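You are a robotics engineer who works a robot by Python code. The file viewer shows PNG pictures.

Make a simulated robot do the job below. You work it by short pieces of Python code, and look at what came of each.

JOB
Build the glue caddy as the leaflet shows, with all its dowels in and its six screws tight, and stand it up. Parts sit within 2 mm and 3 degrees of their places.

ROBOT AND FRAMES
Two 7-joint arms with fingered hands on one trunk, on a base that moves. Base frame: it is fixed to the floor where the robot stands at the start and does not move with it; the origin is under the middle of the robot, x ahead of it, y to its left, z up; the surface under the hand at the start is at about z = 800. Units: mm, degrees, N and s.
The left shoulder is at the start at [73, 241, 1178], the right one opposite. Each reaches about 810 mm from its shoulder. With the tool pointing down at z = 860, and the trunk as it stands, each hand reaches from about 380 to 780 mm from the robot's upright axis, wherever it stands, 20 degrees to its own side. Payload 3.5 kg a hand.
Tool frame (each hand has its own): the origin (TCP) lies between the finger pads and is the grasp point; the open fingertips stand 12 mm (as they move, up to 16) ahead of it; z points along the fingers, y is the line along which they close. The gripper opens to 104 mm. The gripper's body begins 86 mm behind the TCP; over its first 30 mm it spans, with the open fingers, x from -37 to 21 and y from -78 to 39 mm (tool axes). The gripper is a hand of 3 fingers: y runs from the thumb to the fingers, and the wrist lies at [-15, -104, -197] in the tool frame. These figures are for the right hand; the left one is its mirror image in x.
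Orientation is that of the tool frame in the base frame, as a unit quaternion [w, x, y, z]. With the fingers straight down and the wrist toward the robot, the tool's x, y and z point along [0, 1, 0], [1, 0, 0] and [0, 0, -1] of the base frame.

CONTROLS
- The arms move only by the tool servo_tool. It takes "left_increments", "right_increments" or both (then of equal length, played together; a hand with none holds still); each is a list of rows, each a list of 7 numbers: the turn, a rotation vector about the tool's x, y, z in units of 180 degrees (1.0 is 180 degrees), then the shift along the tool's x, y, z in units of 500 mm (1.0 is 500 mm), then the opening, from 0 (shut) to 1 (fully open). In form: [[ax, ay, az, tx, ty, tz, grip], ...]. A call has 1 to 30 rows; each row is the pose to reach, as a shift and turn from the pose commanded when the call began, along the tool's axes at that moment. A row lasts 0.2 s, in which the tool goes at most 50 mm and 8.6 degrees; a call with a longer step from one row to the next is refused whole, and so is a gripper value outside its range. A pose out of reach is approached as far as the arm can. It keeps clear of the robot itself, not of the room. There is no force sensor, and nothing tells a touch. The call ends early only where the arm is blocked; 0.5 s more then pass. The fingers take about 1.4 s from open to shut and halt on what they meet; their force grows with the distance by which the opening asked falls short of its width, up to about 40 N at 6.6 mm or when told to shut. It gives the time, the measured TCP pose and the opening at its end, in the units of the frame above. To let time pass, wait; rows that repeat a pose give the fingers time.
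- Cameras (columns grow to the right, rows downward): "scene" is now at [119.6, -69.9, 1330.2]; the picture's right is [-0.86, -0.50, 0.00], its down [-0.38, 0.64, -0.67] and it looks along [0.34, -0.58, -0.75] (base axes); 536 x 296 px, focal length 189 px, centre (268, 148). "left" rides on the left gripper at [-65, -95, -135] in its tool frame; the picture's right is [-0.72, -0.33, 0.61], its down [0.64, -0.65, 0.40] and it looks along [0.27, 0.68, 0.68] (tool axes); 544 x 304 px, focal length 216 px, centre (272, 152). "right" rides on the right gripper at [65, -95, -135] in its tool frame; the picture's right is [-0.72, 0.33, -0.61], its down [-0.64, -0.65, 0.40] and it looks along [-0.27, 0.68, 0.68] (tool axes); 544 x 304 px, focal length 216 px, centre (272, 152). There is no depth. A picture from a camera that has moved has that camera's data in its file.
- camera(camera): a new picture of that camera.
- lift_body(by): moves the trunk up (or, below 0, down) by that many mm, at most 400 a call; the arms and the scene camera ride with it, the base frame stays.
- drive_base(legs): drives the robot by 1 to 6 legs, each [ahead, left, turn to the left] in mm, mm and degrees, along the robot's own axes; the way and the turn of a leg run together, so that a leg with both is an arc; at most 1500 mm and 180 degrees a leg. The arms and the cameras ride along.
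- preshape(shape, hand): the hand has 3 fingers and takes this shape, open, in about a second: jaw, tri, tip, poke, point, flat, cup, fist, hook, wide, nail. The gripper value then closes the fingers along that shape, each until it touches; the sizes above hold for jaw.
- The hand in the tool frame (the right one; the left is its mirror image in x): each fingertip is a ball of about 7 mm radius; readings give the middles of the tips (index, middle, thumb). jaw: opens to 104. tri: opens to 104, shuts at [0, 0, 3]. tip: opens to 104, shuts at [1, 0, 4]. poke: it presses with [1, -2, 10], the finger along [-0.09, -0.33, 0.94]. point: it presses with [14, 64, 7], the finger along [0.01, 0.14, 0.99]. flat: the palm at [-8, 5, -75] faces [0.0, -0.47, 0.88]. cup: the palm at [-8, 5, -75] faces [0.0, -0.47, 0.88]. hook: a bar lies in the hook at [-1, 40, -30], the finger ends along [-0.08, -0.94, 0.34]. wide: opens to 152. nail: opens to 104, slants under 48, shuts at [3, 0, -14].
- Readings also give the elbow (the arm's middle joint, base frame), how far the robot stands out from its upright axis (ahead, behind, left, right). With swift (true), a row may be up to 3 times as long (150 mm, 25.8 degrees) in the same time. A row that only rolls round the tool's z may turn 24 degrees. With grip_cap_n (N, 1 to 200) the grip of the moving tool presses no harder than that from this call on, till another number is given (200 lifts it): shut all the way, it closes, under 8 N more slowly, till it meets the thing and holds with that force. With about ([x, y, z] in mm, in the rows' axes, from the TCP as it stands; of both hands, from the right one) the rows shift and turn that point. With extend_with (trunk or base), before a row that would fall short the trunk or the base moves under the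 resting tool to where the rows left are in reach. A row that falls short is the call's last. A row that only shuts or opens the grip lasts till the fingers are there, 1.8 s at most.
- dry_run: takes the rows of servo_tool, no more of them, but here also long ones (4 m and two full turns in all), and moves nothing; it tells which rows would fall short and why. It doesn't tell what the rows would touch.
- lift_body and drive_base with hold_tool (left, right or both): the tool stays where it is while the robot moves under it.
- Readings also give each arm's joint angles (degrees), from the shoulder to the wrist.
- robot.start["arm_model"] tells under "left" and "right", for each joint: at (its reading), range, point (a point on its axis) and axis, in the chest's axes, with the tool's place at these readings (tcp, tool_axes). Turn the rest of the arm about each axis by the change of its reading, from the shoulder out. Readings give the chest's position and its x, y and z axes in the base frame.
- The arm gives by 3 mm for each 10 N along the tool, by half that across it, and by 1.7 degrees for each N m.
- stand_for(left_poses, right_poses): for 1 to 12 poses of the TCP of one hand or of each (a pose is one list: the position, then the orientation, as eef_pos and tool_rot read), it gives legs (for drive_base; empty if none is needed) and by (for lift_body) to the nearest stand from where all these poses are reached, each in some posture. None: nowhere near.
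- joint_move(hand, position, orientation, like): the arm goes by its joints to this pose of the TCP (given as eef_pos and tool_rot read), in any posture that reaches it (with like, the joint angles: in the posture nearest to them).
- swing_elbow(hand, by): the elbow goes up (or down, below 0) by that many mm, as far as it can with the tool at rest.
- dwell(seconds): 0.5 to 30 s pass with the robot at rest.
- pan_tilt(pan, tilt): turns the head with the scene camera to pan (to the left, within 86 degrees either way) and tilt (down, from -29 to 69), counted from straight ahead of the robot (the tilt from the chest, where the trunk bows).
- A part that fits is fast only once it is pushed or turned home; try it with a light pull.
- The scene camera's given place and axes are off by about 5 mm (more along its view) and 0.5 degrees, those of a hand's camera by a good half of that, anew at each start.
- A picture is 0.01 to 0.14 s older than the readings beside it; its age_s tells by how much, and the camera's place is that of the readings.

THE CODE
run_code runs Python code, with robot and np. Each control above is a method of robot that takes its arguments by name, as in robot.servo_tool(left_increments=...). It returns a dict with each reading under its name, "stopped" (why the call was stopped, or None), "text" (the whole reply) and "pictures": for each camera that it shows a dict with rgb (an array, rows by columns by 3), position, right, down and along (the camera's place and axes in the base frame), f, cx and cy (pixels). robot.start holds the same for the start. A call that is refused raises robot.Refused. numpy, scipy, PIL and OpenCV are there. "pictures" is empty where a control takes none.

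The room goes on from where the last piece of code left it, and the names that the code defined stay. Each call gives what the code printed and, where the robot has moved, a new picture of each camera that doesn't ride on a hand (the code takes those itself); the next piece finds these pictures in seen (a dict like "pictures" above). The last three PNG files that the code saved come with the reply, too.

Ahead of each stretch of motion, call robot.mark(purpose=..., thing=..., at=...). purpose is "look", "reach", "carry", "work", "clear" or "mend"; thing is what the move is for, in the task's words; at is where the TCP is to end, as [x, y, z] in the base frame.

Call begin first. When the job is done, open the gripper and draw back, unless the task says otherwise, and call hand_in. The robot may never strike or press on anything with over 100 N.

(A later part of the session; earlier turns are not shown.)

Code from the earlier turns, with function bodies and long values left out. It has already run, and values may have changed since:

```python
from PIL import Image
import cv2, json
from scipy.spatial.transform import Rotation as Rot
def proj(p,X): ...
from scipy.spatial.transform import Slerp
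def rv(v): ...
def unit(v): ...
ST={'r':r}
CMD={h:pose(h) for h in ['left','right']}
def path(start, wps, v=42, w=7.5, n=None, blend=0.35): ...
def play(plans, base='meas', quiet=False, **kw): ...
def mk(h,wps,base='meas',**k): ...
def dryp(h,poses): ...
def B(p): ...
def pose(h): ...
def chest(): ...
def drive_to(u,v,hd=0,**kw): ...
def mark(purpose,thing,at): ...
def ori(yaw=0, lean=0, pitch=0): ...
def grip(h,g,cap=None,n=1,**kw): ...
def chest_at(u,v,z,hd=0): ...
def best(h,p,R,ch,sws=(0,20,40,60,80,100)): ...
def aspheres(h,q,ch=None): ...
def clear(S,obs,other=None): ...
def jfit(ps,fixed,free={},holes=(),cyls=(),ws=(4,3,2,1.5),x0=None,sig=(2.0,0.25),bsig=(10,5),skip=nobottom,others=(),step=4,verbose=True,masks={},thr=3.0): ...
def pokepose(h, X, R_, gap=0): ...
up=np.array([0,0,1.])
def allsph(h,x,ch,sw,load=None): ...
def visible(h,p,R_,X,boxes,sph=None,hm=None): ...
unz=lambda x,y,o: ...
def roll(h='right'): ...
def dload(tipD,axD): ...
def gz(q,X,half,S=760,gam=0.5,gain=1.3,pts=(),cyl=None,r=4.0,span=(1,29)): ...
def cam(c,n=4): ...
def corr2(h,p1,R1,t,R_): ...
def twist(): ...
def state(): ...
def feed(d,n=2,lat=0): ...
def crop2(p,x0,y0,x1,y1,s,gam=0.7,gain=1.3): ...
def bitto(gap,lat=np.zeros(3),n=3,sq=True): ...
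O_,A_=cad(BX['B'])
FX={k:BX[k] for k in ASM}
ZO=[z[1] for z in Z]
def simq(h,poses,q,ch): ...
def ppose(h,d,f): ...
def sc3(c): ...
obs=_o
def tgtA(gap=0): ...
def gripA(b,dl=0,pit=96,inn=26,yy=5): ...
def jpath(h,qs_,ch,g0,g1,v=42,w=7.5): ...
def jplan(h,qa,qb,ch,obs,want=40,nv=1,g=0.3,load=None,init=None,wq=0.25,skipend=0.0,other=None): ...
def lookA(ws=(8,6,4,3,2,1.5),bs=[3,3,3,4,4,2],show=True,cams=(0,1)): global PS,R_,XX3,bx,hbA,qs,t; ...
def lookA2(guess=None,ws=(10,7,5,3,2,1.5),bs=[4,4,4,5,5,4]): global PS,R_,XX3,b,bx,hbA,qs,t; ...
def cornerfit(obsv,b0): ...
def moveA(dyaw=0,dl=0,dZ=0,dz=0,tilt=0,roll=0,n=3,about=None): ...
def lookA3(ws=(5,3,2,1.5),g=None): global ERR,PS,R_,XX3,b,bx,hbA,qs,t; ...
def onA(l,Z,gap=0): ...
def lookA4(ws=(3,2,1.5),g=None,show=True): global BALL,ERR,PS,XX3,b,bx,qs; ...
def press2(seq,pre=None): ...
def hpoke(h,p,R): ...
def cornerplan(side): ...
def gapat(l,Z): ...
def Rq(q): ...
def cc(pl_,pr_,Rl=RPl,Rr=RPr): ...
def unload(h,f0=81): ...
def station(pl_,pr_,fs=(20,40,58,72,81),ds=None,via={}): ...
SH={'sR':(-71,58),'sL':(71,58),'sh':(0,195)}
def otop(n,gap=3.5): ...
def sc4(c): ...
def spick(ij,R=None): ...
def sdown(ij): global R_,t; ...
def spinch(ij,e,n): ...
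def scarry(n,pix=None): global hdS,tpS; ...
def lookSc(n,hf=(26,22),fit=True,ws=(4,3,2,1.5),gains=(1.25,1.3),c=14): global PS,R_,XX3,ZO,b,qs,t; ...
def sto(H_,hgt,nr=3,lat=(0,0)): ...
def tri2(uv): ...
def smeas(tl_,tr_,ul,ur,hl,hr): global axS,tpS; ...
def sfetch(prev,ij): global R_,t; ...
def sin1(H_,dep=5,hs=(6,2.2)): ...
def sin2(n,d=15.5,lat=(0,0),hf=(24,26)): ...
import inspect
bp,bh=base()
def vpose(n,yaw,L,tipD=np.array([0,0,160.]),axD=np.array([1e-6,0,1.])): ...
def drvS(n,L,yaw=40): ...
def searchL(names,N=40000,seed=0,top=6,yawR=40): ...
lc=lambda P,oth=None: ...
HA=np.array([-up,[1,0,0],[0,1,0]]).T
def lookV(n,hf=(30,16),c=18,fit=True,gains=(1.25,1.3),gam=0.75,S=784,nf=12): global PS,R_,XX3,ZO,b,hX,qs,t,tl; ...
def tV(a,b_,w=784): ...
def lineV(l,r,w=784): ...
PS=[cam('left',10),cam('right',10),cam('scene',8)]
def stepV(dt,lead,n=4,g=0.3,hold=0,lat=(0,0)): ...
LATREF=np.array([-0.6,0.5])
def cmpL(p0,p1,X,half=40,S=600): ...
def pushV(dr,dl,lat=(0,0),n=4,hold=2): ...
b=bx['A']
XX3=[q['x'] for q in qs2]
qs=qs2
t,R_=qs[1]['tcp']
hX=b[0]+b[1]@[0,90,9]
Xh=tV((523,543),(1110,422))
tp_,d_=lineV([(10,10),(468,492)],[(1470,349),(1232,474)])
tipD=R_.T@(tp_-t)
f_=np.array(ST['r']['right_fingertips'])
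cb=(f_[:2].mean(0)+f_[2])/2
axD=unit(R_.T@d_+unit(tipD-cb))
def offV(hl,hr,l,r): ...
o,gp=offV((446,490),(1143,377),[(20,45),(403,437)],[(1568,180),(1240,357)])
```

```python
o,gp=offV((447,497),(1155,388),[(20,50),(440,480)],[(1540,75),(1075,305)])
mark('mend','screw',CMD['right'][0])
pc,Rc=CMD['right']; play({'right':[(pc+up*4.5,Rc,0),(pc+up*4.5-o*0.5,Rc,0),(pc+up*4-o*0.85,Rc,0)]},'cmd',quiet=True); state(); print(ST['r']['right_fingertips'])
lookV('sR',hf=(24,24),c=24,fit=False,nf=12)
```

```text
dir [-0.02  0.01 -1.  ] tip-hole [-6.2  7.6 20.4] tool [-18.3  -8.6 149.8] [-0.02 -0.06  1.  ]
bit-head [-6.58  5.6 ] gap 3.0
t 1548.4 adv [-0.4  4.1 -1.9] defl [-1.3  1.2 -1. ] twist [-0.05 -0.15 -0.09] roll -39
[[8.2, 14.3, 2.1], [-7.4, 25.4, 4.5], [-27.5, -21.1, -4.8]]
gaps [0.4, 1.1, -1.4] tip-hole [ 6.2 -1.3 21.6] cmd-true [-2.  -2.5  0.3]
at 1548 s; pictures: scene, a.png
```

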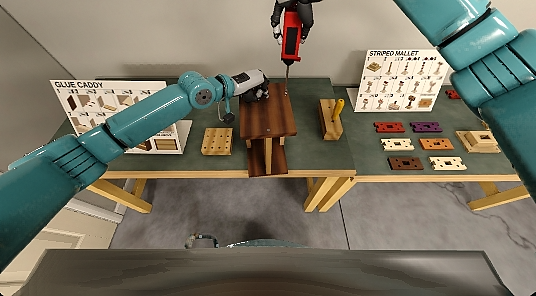

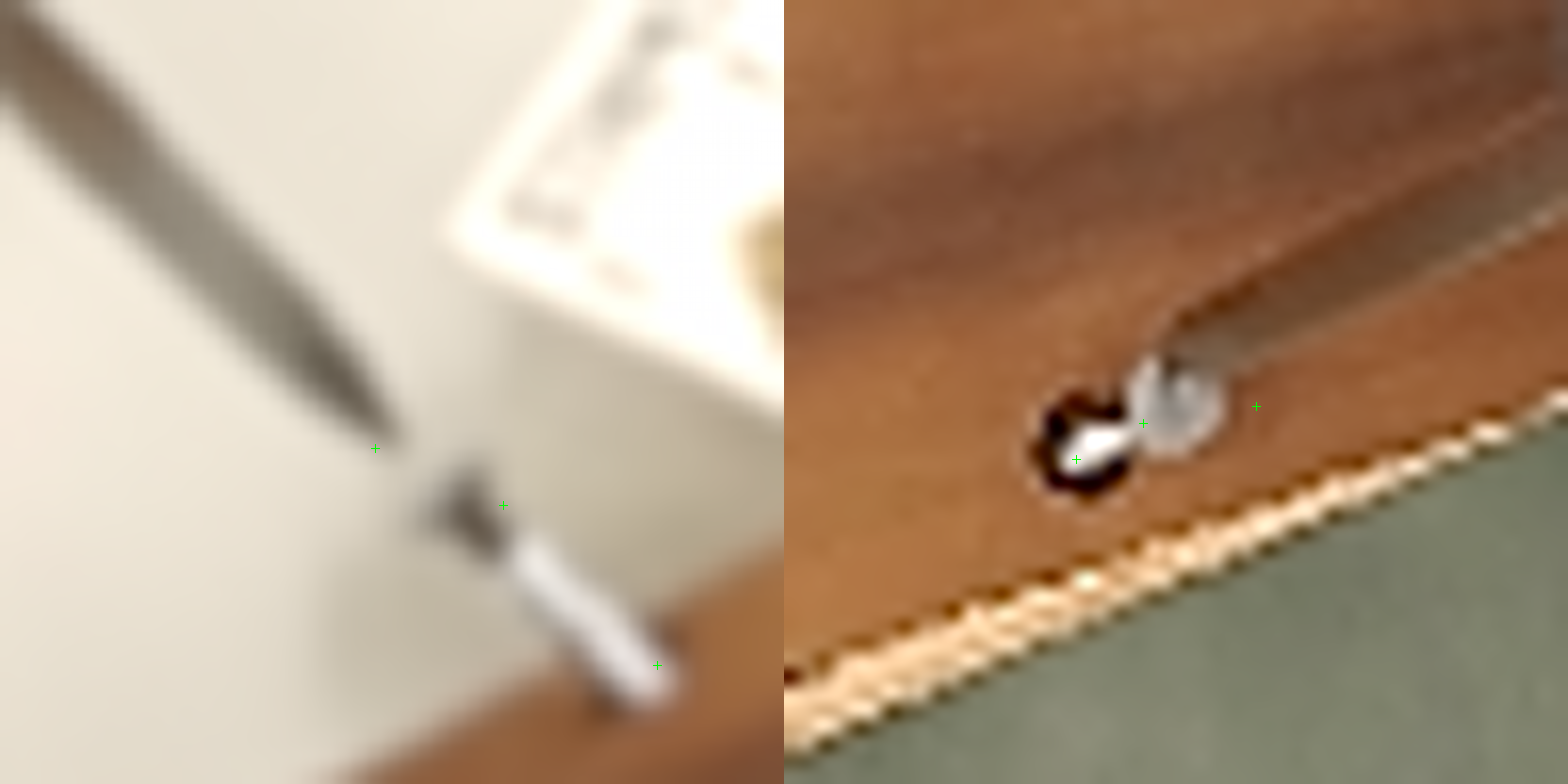

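```python
o,gp=offV((446,490),(1177,405),[(15,45),(398,442)],[(1568,162),(1200,345)])
mark('work','screw',CMD['right'][0]-up*24)
feed(max(0,gp-1.8),n=1,lat=-o*0.9); print(ST['r']['right_fingertips'])
lookV('sR',hf=(20,20),c=22,fit=False,nf=12)
```

```text
dir [-0.01  0.01 -1.  ] tip-hole [-0.7  3.3 22.7] tool [-18.   -9.  151.3] [-0.03 -0.06  1.  ]
bit-head [-2.61  2.72] gap 5.2
t 1549.1 adv [ 3.6  7.8 -5. ] defl [-1.8 -0.1 -0.4] twist [-0.01 -0.3  -0.09] roll -39
[[8.2, 14.3, 2.1], [-7.4, 25.4, 4.5], [-27.5, -21.1, -4.8]]
gaps [0.4, 1.1, -1.4] tip-hole [ 6.7 -4.2 19.5] cmd-true [-0.3 -2.2 -1. ]
at 1549 s; pictures: scene, a.png
```

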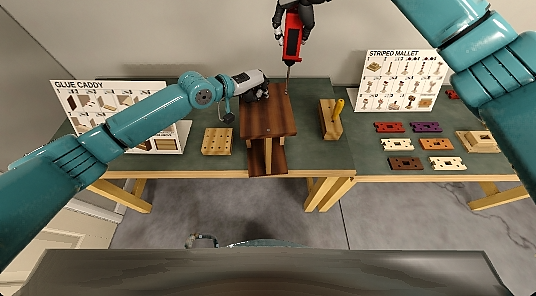

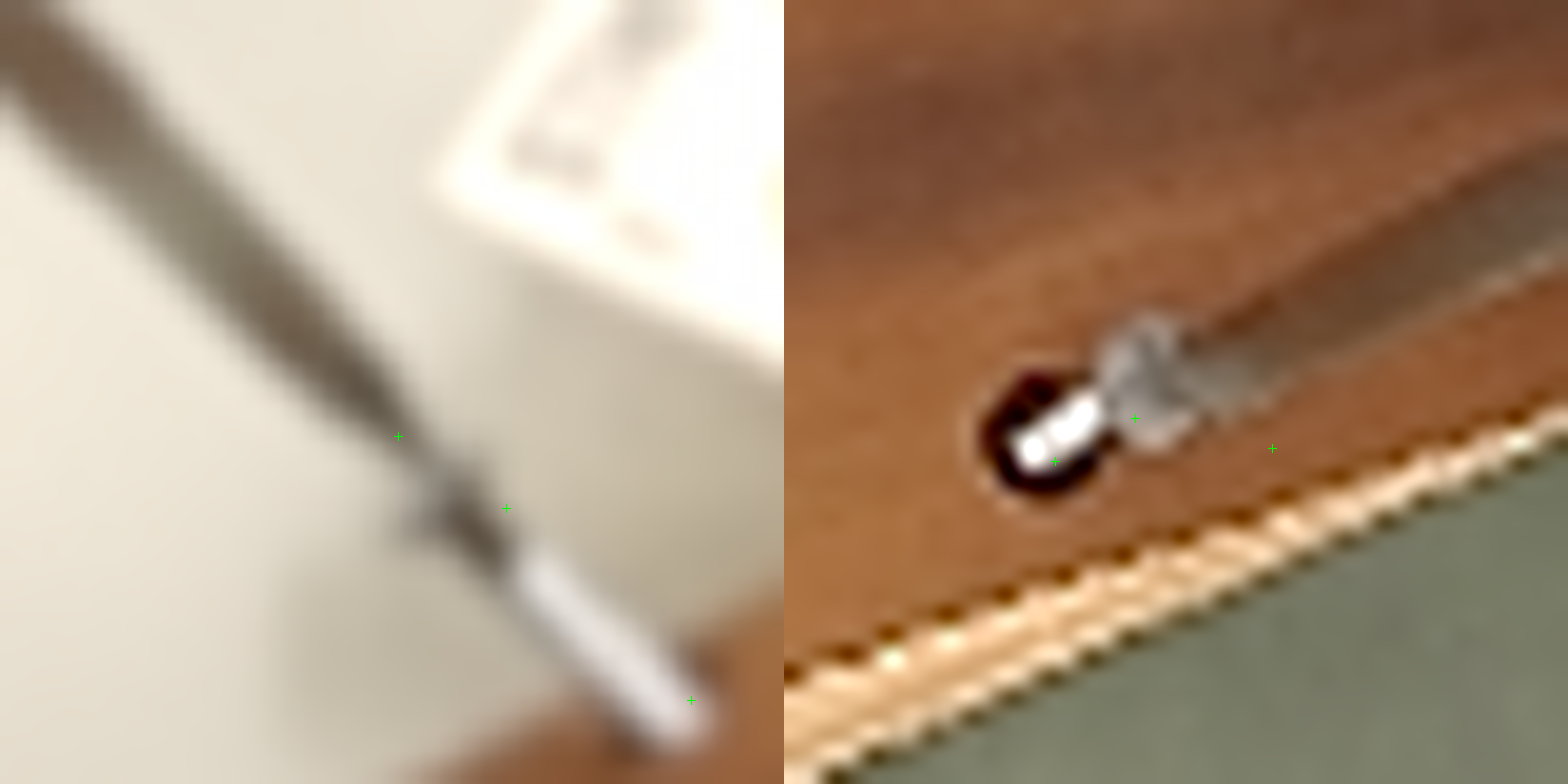

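```python
o,gp=offV((443,495),(1152,382),[(15,35),(420,462)],[(1568,198),(1215,378)])
pc,Rc=CMD['right']; play({'right':[(pc-o*0.7-up*0.3,Rc,0),(pc-o*0.7-up*(gp+1.8),Rc,0)]},'cmd',quiet=True); state(); print(ST['r']['right_fingertips'])
lookV('sR',hf=(20,20),c=22,fit=False,nf=12)
```

```text
dir [ 0.    0.01 -1.  ] tip-hole [ 1.9  0.4 19.2] tool [-19.6  -7.7 152.6] [-0.04 -0.05  1.  ]
bit-head [ 1.45 -1.4 ] gap 1.7
t 1550.0 adv [ 4.6  6.1 -4.3] defl [ 0.7  0.5 -0.2] twist [-0.1  -0.24 -0.25] roll -39
[[8.2, 14.3, 2.1], [-7.1, 25.6, 5.3], [-27.5, -21.1, -4.8]]
gaps [0.4, 1.1, -1.4] tip-hole [ 6.6 -3.  16.2] cmd-true [-1.  -2.2 -1.2]
at 1550 s; pictures: scene, a.png
```

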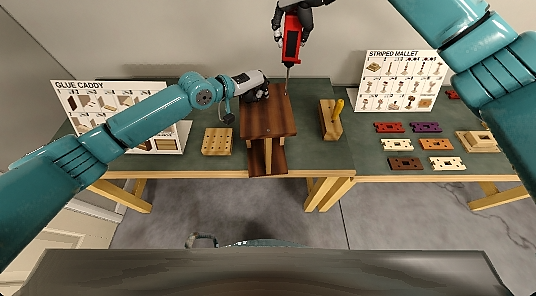

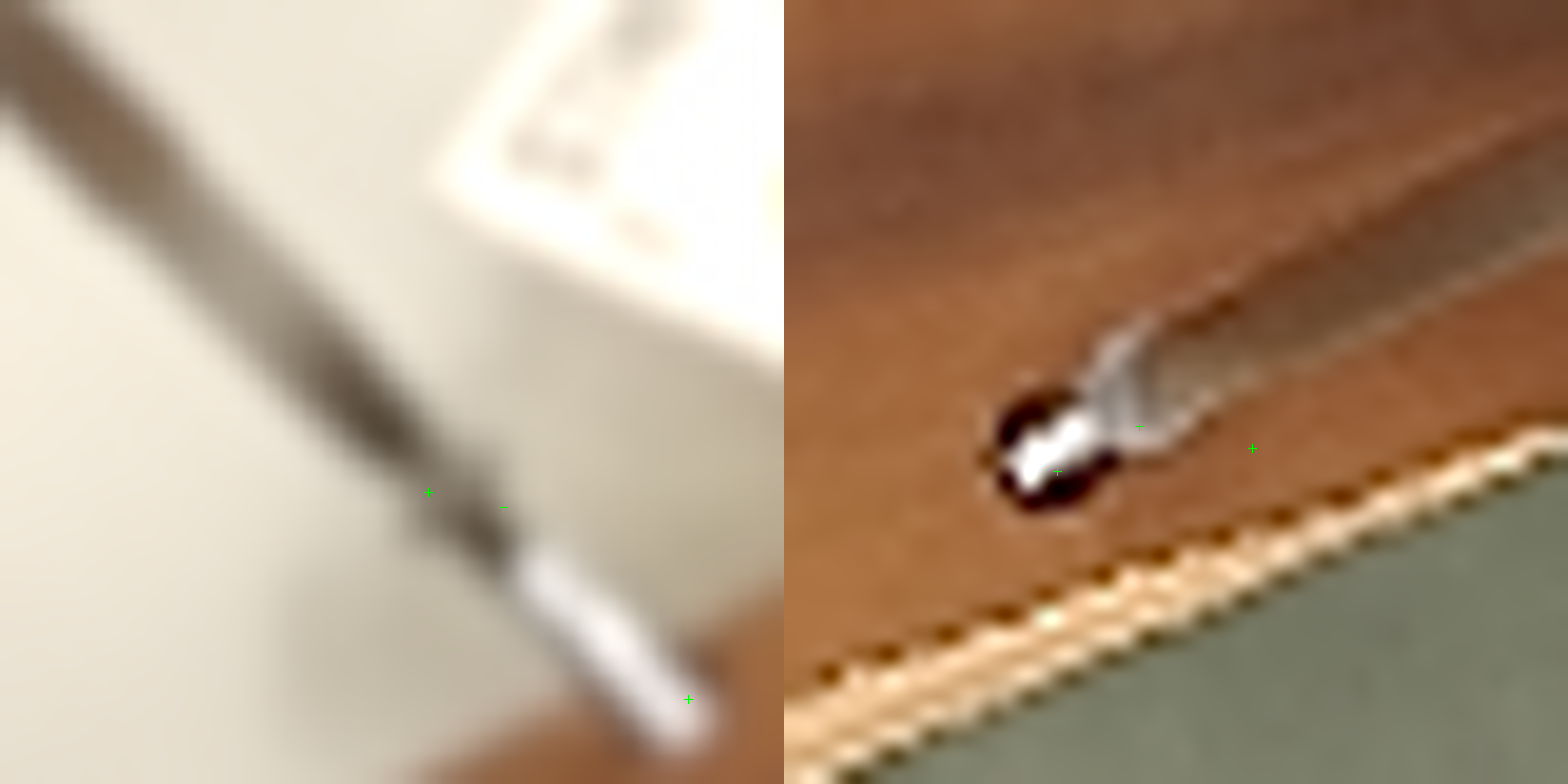

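```python
m0=pose('right')[0].copy(); l0=pose('left')[0].copy()
feed(3.0,n=2); feed(6.0,n=3); print(ST['r']['right_fingertips'])
lookV('sR',hf=(24,24),c=20,fit=False,nf=6)
```

```text
t 1550.7 adv [ 0.9 -0.9 -0. ] defl [ 2.8  1.4 -0.1] twist [-0.17 -0.34 -0.1 ] roll -39
t 1551.8 adv [ 2.4 -1.   0.7] defl [ 7.3  1.6 -0.8] twist [-0.32 -0.37 -0.36] roll -39
[[8.2, 14.3, 2.1], [-7.1, 25.6, 5.3], [-27.5, -21.1, -4.8]]
gaps [0.4, 1.1, -1.4] tip-hole [ 7.7 -3.7 13.2] cmd-true [-1.3 -1.2 -7.2]
at 1553 s; pictures: scene, a.png
```

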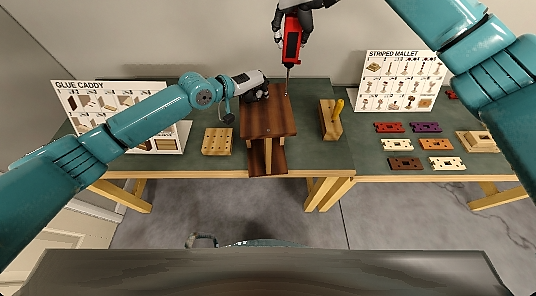

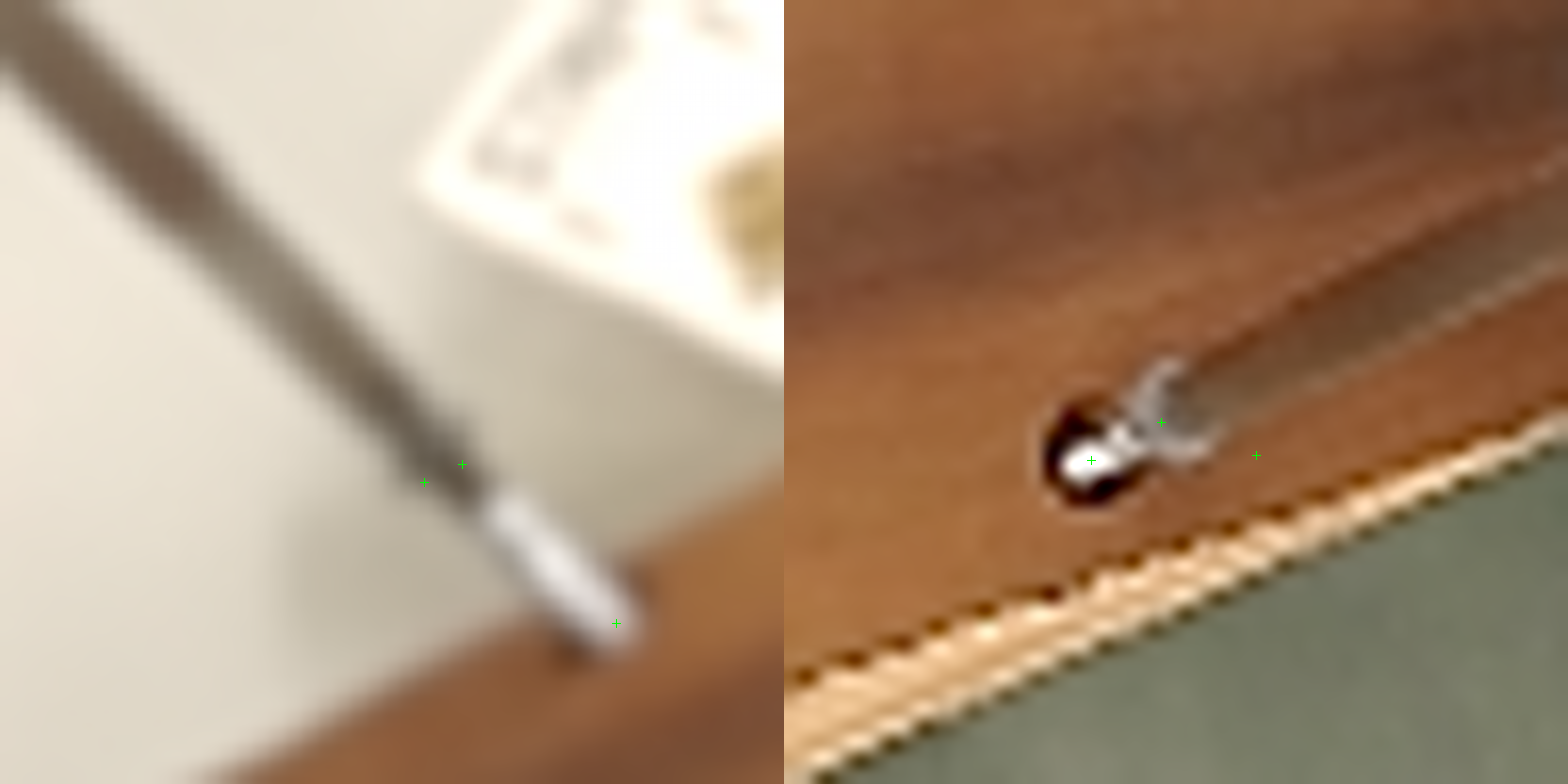

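```python
import traceback, itertools
from scipy.ndimage import map_coordinates,gaussian_filter1d
TILES=[]
def samp9(q,P,gam=0.7):
    Pf=P.reshape(-1,3); uv=proj(q,Pf); Xc=Pf.mean(0); c=proj(q,Xc[None])[0]
    half=int(min(145,np.abs(uv-c).max()+4)); im,zo=gz(q,Xc,half,S=half*6,gam=gam,gain=1.0)
    o=np.array(unz(0,0,zo),float); s=100/(np.array(unz(100,100,zo),float)-o); xy=(uv-o)*s
    ok=(xy[:,0]>=0)&(xy[:,0]<=im.shape[1]-1)&(xy[:,1]>=0)&(xy[:,1]<=im.shape[0]-1)
    v=np.stack([map_coordinates(im[...,k].astype(float),[xy[:,1],xy[:,0]],order=1,mode='nearest') for k in range(3)],-1)
    return v.reshape(P.shape),ok.reshape(P.shape[:-1])
def findbit9(q,tp,d0,W=20,s0=9,s1=55,r=3.25,sg=10.):
    C=np.array(q['position']); e=unit(np.cross(d0,tp-C)); ss=np.arange(s0,s1,1.0); ww=np.arange(-W-9,W+9.01,0.25); sm=ss.mean()
    P=tp-d0*ss[:,None,None]+e*ww[None,:,None]; V,ok=samp9(q,P); px=np.linalg.norm(tp-C)/q['f']/0.25
    G=(gaussian_filter1d(V,max(1.5,0.3*px),axis=1,order=1)-gaussian_filter1d(V,max(9,2.0*px),axis=1,order=1))*ok[...,None]
    k=int(round(r/0.25)); rows=np.repeat(np.arange(len(ss))[:,None],len(ww),1); bst=(-1,0,0,0)
    for th in np.arange(-0.14,0.1401,0.005):
        idx=np.arange(len(ww))[None,:]+th*(ss[:,None]-sm)/0.25
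        Gs=np.stack([map_coordinates(G[...,c],[rows,idx],order=1,mode='nearest') for c in range(3)],-1)
        E=np.mean([np.sqrt(np.linalg.norm(g.mean(0),axis=-1)) for g in np.array_split(Gs,4)],0)**2
        raw=np.sqrt(np.roll(E,k)*np.roll(E,-k))*(np.abs(ww)<=W); sc=raw*np.exp(-0.5*((ww+th*(151-sm))/sg)**2); i=int(sc.argmax())
        if sc[i]>bst[0]: bst=(sc[i],ww[i],th,raw[i]*px)
    _,a,th,raw=bst; P2=[tp-d0*s+e*(a+th*(s-sm)) for s in (0,60)]
    return unit(np.cross(P2[0]-C,P2[1]-C)),C,raw
def meet9(F,z): return np.linalg.solve(np.array([F[0][0],F[1][0],up]),np.array([F[0][0]@F[0][1],F[1][0]@F[1][1],z]))
def fit9(tight=True,nf=6):
    global qs,PS,t,R_,XX3,b
    PS=[cam('left',nf),cam('right',nf+2),cam('scene',4)]
    qs,bx=jfit(PS,FX,{'A':b},holes=[],ws=(4,3,2,1.5),x0=XX3,sig=(2,0.15),bsig={'A':[0.03]*6 if tight else [0.3,0.3,2,1,1,0.1]},verbose=False)
    if not tight: b=bx['A']; XX3=[q['x'] for q in qs]
    t,R_=qs[1]['tcp']
def cb9():
    f=np.array(ST['r']['right_fingertips']); return (f[:2].mean(0)+f[2])/2
def tile9(QQ,X,pts):
    TILES.append(np.hstack([gz(q,X+up*18,int(np.clip(30*q['f']/((X-q['position'])@q['along']),18,70)),S=260,gam=0.7,gain=1.2,pts=pts)[0][:260,:260] for q in QQ]))
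def see9(Xh_,qL0,W=18,fit=True):
    global tipD,axD
    if fit: fit9()
    qL=dict(qL0); qL['rgbf']=PS[0]['rgbf']; qL['rgb']=PS[0]['rgb']; QQ=[qL,qs[1]]; cw=t+R_@cb9(); tp=t+R_@tipD
    for w in (W,3):
        F=[findbit9(q,tp,unit(tp-cw),W=w) for q in QQ]; tp=meet9(F,tp[2]); d=unit(tp-meet9(F,tp[2]+50))
    tp=tp+d*(151.5-R_[:,2]@(tp-t))/(R_[:,2]@d); tT=R_.T@(tp-t); o=(meet9(F,Xh_[2])-Xh_)*[1,1,0]; gp=tp[2]-Xh_[2]
    tile9(QQ,Xh_,[Xh_,tp,tp-d*20,tp-d*40]); print(' see o',o[:2].round(1),'gap',round(gp,1),'tip',tT[:2].round(0),'sc',round(F[0][2]),round(F[1][2]))
    assert -38<tT[0]<4 and -20<tT[1]<5,'implausible tip'
    tipD=tT; axD=unit(R_.T@d+unit(tT-cb9())); return o,gp
def head9(q,X):
    g=np.arange(-11,11.01,0.25); P=X+g[:,None,None]*np.array([1.,0,0])+g[None,:,None]*np.array([0,1.,0]); rr=np.hypot(g[:,None],g[None,:])
    V,ok=samp9(q,P,gam=1.0); w=(V[...,2]-0.45*V[...,0]).astype(np.float32); k=(rr<4.6).astype(np.float32)[24:-24,24:-24]
    C=cv2.filter2D(w,-1,k/k.sum(),borderType=cv2.BORDER_REPLICATE)-1000*(rr>6); i,j=np.unravel_index(C.argmax(),C.shape); return P[i,j],float(C.max())
def align9(Xh_,qL0,first=None):
    global m0
    inn=False
    for it in range(11):
        o,gp=first if (first is not None and it==0) else see9(Xh_,qL0); e_=np.linalg.norm(o); pc,Rc=CMD['right']
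        if inn and e_<1.7: m0=pose('right')[0].copy(); return True
        if gp>6.5 or (e_>5 and gp>2):
            R1=Rot.align_vectors([-up],[R_@axD])[0].as_matrix()@R_; p2,R2=corr2('right',Xh_+up*3.4-R1@tipD,R1,t,R_); rows=mk('right',[(p2,R2,0)],'cmd',n=4 if gp>10 else 2); inn=False
        elif e_<1.35 and not inn: rows=[(pc-o*0.6-up*0.3,Rc,0),(pc-o*0.6-up*(max(gp,0)+2.2),Rc,0)]; inn=True
        else:
            dz=2.8-gp; rows=([(pc+up*dz,Rc,0)] if dz>1.2 else [])+[(pc+up*dz-o*0.8,Rc,0)]; inn=False
        play({'right':rows},'cmd',quiet=True)
    return False
def drive9(total,helpL=0.0,nfull=5,maxsteps=26):
    global HELPED
    hist=[]; L=[]; full=0; HELPED=0; boost=0; res='steps'; loose=0
    for i in range(maxsteps):
        p0,R0=CMD['right']; p1,R1=CMD['left']; df=HA.T@(p0-pose('right')[0]); adv=HA.T@(pose('right')[0]-m0); rem=total-adv[0]
        if len(hist)>=4 and hist[-1]-hist[-3]<1.2: boost=min(boost+1.5,9)
        dt=min(18,np.interp(rem,[5,8,12,18],[18,15.5,12,9.5])+boost); lead=np.interp(rem,[2,6,10],[0.3,1.4,2.0])
        dz=min(float(np.clip((dt-df[0])*(0.7 if df[0]>15 else 1)+lead,-2,7.5 if df[0]<8 else 5.5)),19.8-df[0])
        mv=HA@np.r_[dz,np.clip(0.25*(LATREF-adv[1:]),-1,1)]; dl=0
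        if rem<9 and HELPED<helpL: dl=min(2.5,helpL-HELPED); HELPED+=dl
        hd=unit(R1[:,1]*[1,1,0]); n=5
        play({'right':[(p0+mv*(k+1)/n,R0,0) for k in range(n)],'left':[(p1-(up+hd*0.1)*dl*(k+1)/n,R1,0) for k in range(n)]},'cmd',quiet=True)
        d=(HA.T@(CMD['right'][0]-pose('right')[0]))[0]; a=HA.T@(pose('right')[0]-m0); tw=twist(); L.append('%.1f/%.0f/%.1f'%(a[0],d,tw[2]))
        if (hist and a[0]-hist[-1]>7.5) or np.linalg.norm(a[1:])>9 or roll()<-58: res='slip'; break
        hist.append(a[0]); loose=loose+1 if (d>12 and tw[2]>-0.4) else 0
        if loose>=2: res='not engaged'; break
        full+=int(d>16.3)
        if full>=nfull and len(hist)>=5 and (hist[-1]+hist[-2])/2-(hist[-4]+hist[-5])/2<1.1: res='stalled'; break
    print('drive',res,' '.join(L),'| lat',a[1:].round(1),'tw',tw,'roll',round(roll()),'left',(pose('left')[0]-l0).round(1)); return res
TIP0=np.array([-16,-8,151.5]); AX0=unit(np.array([-0.02,-0.06,1.]))
def rise9(extra=16):
    pr,Rr=CMD['right']; df=max(0,(pose('right')[0]-pr)[2]); return [(pr+up*z,Rr,0) for z in (df*0.5,df+1,df+extra)]
def trav9(a,n,yaw,L):
    p1,R1=vpose(n,yaw,L,TIP0,AX0); mid=(a[0]+p1)/2; mid[2]=max(p1[2],a[0][2])+4
    return path(a,[(mid,Slerp([0,1],Rot.from_matrix([a[1],R1]))(0.5).as_matrix(),0),(p1,R1,0)],v=32)
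def easeL(d):
    p1,R1=CMD['left']; hd=unit(R1[:,1]*[1,1,0]); return [(p1+(up+hd*0.1)*d*f,R1,0) for f in (0.5,1)]
def pose2():
    ch=chest(); ql=np.array(ST['r']['left_joint angles']); out=[]; ld_=dload(TIP0,AX0)
    oth=np.vstack([allsph('right',(*vpose('sL',50,L,TIP0,AX0),0.35),ch,70,ld_)[0] for L in (-5,15,35)]); now=allsph('right',(*CMD['right'],0.35),ch,70,ld_)[0]
    Xs=np.array([otop('sL')+up*d for d in (0,15,45,65)]+[otop('sR')+up*d for d in (-3,30)])
    for l,Z,yaw,le,pit in itertools.product((61,65,68),(13,18),(-38,-44,-50),(-15,-20,-25),(20,27,34)):
        R=ori(yaw,le,pit); p=pokepose('left',onA(l,Z,0.5),R); ok,c=visible('left',p,R,Xs,None)
        if not ok[:3].all(): continue
        S,d=allsph('left',(p,R,0),ch,60); Sp=hpoke('left',p,R)
        c1=min(clear(np.vstack([Sp,S[-6:]]),{'s':obs['ssL']},oth).values()); c2=clear(Sp[2:],{'A':obs['A']})['A']
        if c1<13 or c2<4 or d>558: continue
        out.append((min(c1,24)+8*ok[3:].sum()+0.8*(65-l)+0.3*(Z-14)-0.15*abs(le)-0.15*abs(pit-25),(l,Z,yaw,le,pit,round(c1),ok.astype(int)),p,R))
    out.sort(key=lambda x:-x[0]); pc,Rc=CMD['left']; pm=pose('left')[0]
    for s,inf,p,R in out[:14]:
        for lf in (26,42,58):
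            a=(pc+up*max(0,pm[2]-pc[2]+4),Rc,0); PL=[((pc+a[0])/2,Rc,0),a]+path(a,[(pm+up*lf*0.8,Rc,0),((pm+p)/2+up*lf,Slerp([0,1],Rot.from_matrix([Rc,R]))(0.55).as_matrix(),0),(p+up*14,R,0)],v=30,w=6)+[(p+up*z,R,0) for z in (3,-2.5,-7.5)]
            q,mm,em,mx=simq('left',PL,ql,ch); cl=min(min(clear(hpoke('left',x[0],x[1]),{'s':obs['ssL']},now).values()) for x in PL)
            if em<1.5 and mx<28 and cl>9 and mm>4: print('pose2',inf,lf,'cl',round(cl),q.round(0)); return PL
    print('no pose2',len(out))
valid=False; res=None; LATREF=np.array([-0.8,0.5]); HELPED=0
try:
    tipD=np.array([-19.6,-7.7,151.5]); fit9(); o,gp=see9(np.array([524.1,-439.2,1100.]),qs[0],fit=False); valid=np.linalg.norm(o)<2.8
except Exception: print(traceback.format_exc()[-500:])
try:
    mark('work','screw',m0-up*23); res=drive9(23.5,helpL=5.5)
    try: fit9(nf=3); tile9(qs[:2],otop('sR')-up*14,[])
    except Exception: print(traceback.format_exc()[-300:])
    if res=='stalled':
        if valid:
            PR=rise9(); PR+=trav9(PR[-1],'sh',40,24); mark('reach','screw',PR[-1][0]); r=play({'right':PR,'left':easeL(HELPED)},'cmd',quiet=True); HELPED=0; tipD=TIP0.copy(); assert 'short' not in r['text']
            try:
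                fit9(False); hX=b[0]+b[1]@[0,90,9]; Hs=[head9(q,hX) for q in qs[:2]]; qL0=qs[0]
                Xh=meet9([(unit(np.cross(up,H_[0]-q['position'])),np.array(q['position'])) for H_,q in zip(Hs,qs)],hX[2]); print('sh head',(Xh-hX).round(1),[round(H_[1]) for H_ in Hs],'gaps',[round(float(gapat(*SH[k])),1) for k in SH])
                assert np.linalg.norm(Xh-hX)<4.5 and min(H_[1] for H_ in Hs)>15
                f1=see9(Xh,qL0,fit=False); mark('work','screw',CMD['right'][0]-up*30)
                if align9(Xh,qL0,f1):
                    l0=pose('left')[0].copy(); drive9(4,helpL=4,nfull=3,maxsteps=10); fit9(nf=3); tile9(qs[:2],Xh-up*12,[])
            except Exception: print(traceback.format_exc()[-500:])
        PL=pose2()
        if PL:
            PR=rise9(30); mark('reach','screw',vpose('sL',50,32,TIP0,AX0)[0]); r=play({'right':PR,'left':PL},'cmd',quiet=True); HELPED=0; assert 'short' not in r['text'],r['text'][-300:]
            PR=trav9((*CMD['right'],0),'sL',50,33); ld=dload(TIP0,AX0); othL=np.vstack([hpoke('left',*pose('left')),aspheres('left',np.array(ST['r']['left_joint angles']),chest())])
            cl=[round(clear(np.c_[x[0]+ld[:,:3]@x[1].T,ld[:,3]],{},othL)['other']) for x in PR]; print('to sL',cl,'left defl',(CMD['left'][0]-pose('left')[0]).round(1)); assert min(cl)>6
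            r=play({'right':PR},'cmd',quiet=True); tipD=TIP0.copy(); print('short' in r['text'],r['right_fingertips'])
except Exception: print(traceback.format_exc()[-700:])
def standpath(h,beta=12,psi=72,uend=415,Zg=178,Xg=185,nst=24):
    l_=A_[:,0]; f_=-A_[:,1]; E=O_+A_@[0,0,-18]; G=O_+A_@[0,Zg,Xg]; z=f_*np.cos(np.radians(beta))+up*np.sin(np.radians(beta)); y=-l_ if h=='left' else l_; R0=np.array([np.cross(y,z),y,z]).T; out=[]
    for ph in np.interp(np.arange(nst+1)/nst,[0,0.12,0.85,1],[0,5,84,90]):
        s=np.clip(ph/62,0,1); out.append((E-f_*(E[0]-uend)*s*s*(3-2*s)+up*np.interp(ph,[0,25,62,76,90],[0,6,6,1,0])+rv(l_*max(ph,1e-6))@(G-E),rv(l_*max(1e-6,psi*ph/90))@R0,0.0))
    return out
def tiles9(name):
    Tl=TILES[-12:]; Tl=Tl+[np.zeros_like(Tl[0])]*(-len(Tl)%3); Image.fromarray(np.vstack([np.hstack(Tl[i:i+3]) for i in range(0,len(Tl),3)])).save(name)
try:
    lookV('sL',hf=(36,24),c=24); QS_L=list(qs); ZO_L=list(ZO); XsR=b[0]+b[1]@[-71,58-105,9]
    Z_=[gz(q,XsR,k,S=520,gam=0.75,gain=1.25,pts=[XsR+up*8]) for q,k in zip(qs[:2],(13,16))]; ZO_R=[z[1] for z in Z_]
    Image.fromarray(np.hstack([z[0] for z in Z_]+[gz(qs[1],b[0]+b[1]@[0,90,9],16,S=520,gam=0.75,gain=1.25)[0]])).save('c.png')
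    see9(hX+up*18.5,qs[0],fit=False)
except Exception: print(traceback.format_exc()[-400:])
try: tiles9('b.png')
except Exception: print(traceback.format_exc()[-200:])
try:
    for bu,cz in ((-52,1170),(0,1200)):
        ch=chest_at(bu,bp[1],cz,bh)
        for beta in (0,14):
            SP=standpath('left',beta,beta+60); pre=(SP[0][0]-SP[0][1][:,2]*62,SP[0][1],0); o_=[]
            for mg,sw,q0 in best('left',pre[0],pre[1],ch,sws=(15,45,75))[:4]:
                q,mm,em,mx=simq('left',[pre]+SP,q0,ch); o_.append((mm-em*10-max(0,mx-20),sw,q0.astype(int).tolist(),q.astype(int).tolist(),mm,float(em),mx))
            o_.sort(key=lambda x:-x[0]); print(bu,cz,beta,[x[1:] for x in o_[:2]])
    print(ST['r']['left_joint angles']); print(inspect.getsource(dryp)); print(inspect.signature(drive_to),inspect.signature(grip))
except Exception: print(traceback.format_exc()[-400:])
```

```text
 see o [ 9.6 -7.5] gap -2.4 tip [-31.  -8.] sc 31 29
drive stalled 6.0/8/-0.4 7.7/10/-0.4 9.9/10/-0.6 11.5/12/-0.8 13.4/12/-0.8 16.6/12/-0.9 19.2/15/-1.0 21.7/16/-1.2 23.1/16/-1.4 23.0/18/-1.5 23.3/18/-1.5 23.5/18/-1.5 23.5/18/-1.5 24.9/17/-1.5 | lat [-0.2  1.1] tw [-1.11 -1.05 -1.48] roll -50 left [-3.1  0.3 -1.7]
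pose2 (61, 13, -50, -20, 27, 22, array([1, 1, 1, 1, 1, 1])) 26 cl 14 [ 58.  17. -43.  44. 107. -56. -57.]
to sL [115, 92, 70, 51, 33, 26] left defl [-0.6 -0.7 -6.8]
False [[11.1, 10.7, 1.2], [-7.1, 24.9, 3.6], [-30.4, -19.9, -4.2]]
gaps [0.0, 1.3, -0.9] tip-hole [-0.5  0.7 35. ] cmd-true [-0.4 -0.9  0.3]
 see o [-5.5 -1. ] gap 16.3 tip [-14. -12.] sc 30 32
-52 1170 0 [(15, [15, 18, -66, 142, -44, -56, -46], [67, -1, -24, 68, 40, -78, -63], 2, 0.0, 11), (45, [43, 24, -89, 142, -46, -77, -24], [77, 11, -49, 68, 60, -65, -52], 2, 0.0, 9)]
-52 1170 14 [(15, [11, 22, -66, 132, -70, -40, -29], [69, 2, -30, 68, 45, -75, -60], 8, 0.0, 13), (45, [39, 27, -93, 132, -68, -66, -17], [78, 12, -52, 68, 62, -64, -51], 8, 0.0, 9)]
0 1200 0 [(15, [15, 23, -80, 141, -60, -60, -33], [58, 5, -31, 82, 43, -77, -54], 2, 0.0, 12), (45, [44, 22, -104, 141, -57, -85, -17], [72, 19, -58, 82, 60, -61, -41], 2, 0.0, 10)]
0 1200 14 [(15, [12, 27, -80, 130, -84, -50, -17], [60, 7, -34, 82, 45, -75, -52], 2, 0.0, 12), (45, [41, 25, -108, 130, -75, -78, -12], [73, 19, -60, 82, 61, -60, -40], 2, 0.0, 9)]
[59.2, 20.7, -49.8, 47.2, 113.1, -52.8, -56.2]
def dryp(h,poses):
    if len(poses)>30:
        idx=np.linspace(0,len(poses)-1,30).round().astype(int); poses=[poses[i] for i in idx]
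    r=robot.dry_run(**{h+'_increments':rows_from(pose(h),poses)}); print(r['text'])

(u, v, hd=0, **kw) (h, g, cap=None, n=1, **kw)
at 1578 s; pictures: scene, a.png, c.png, b.png
```

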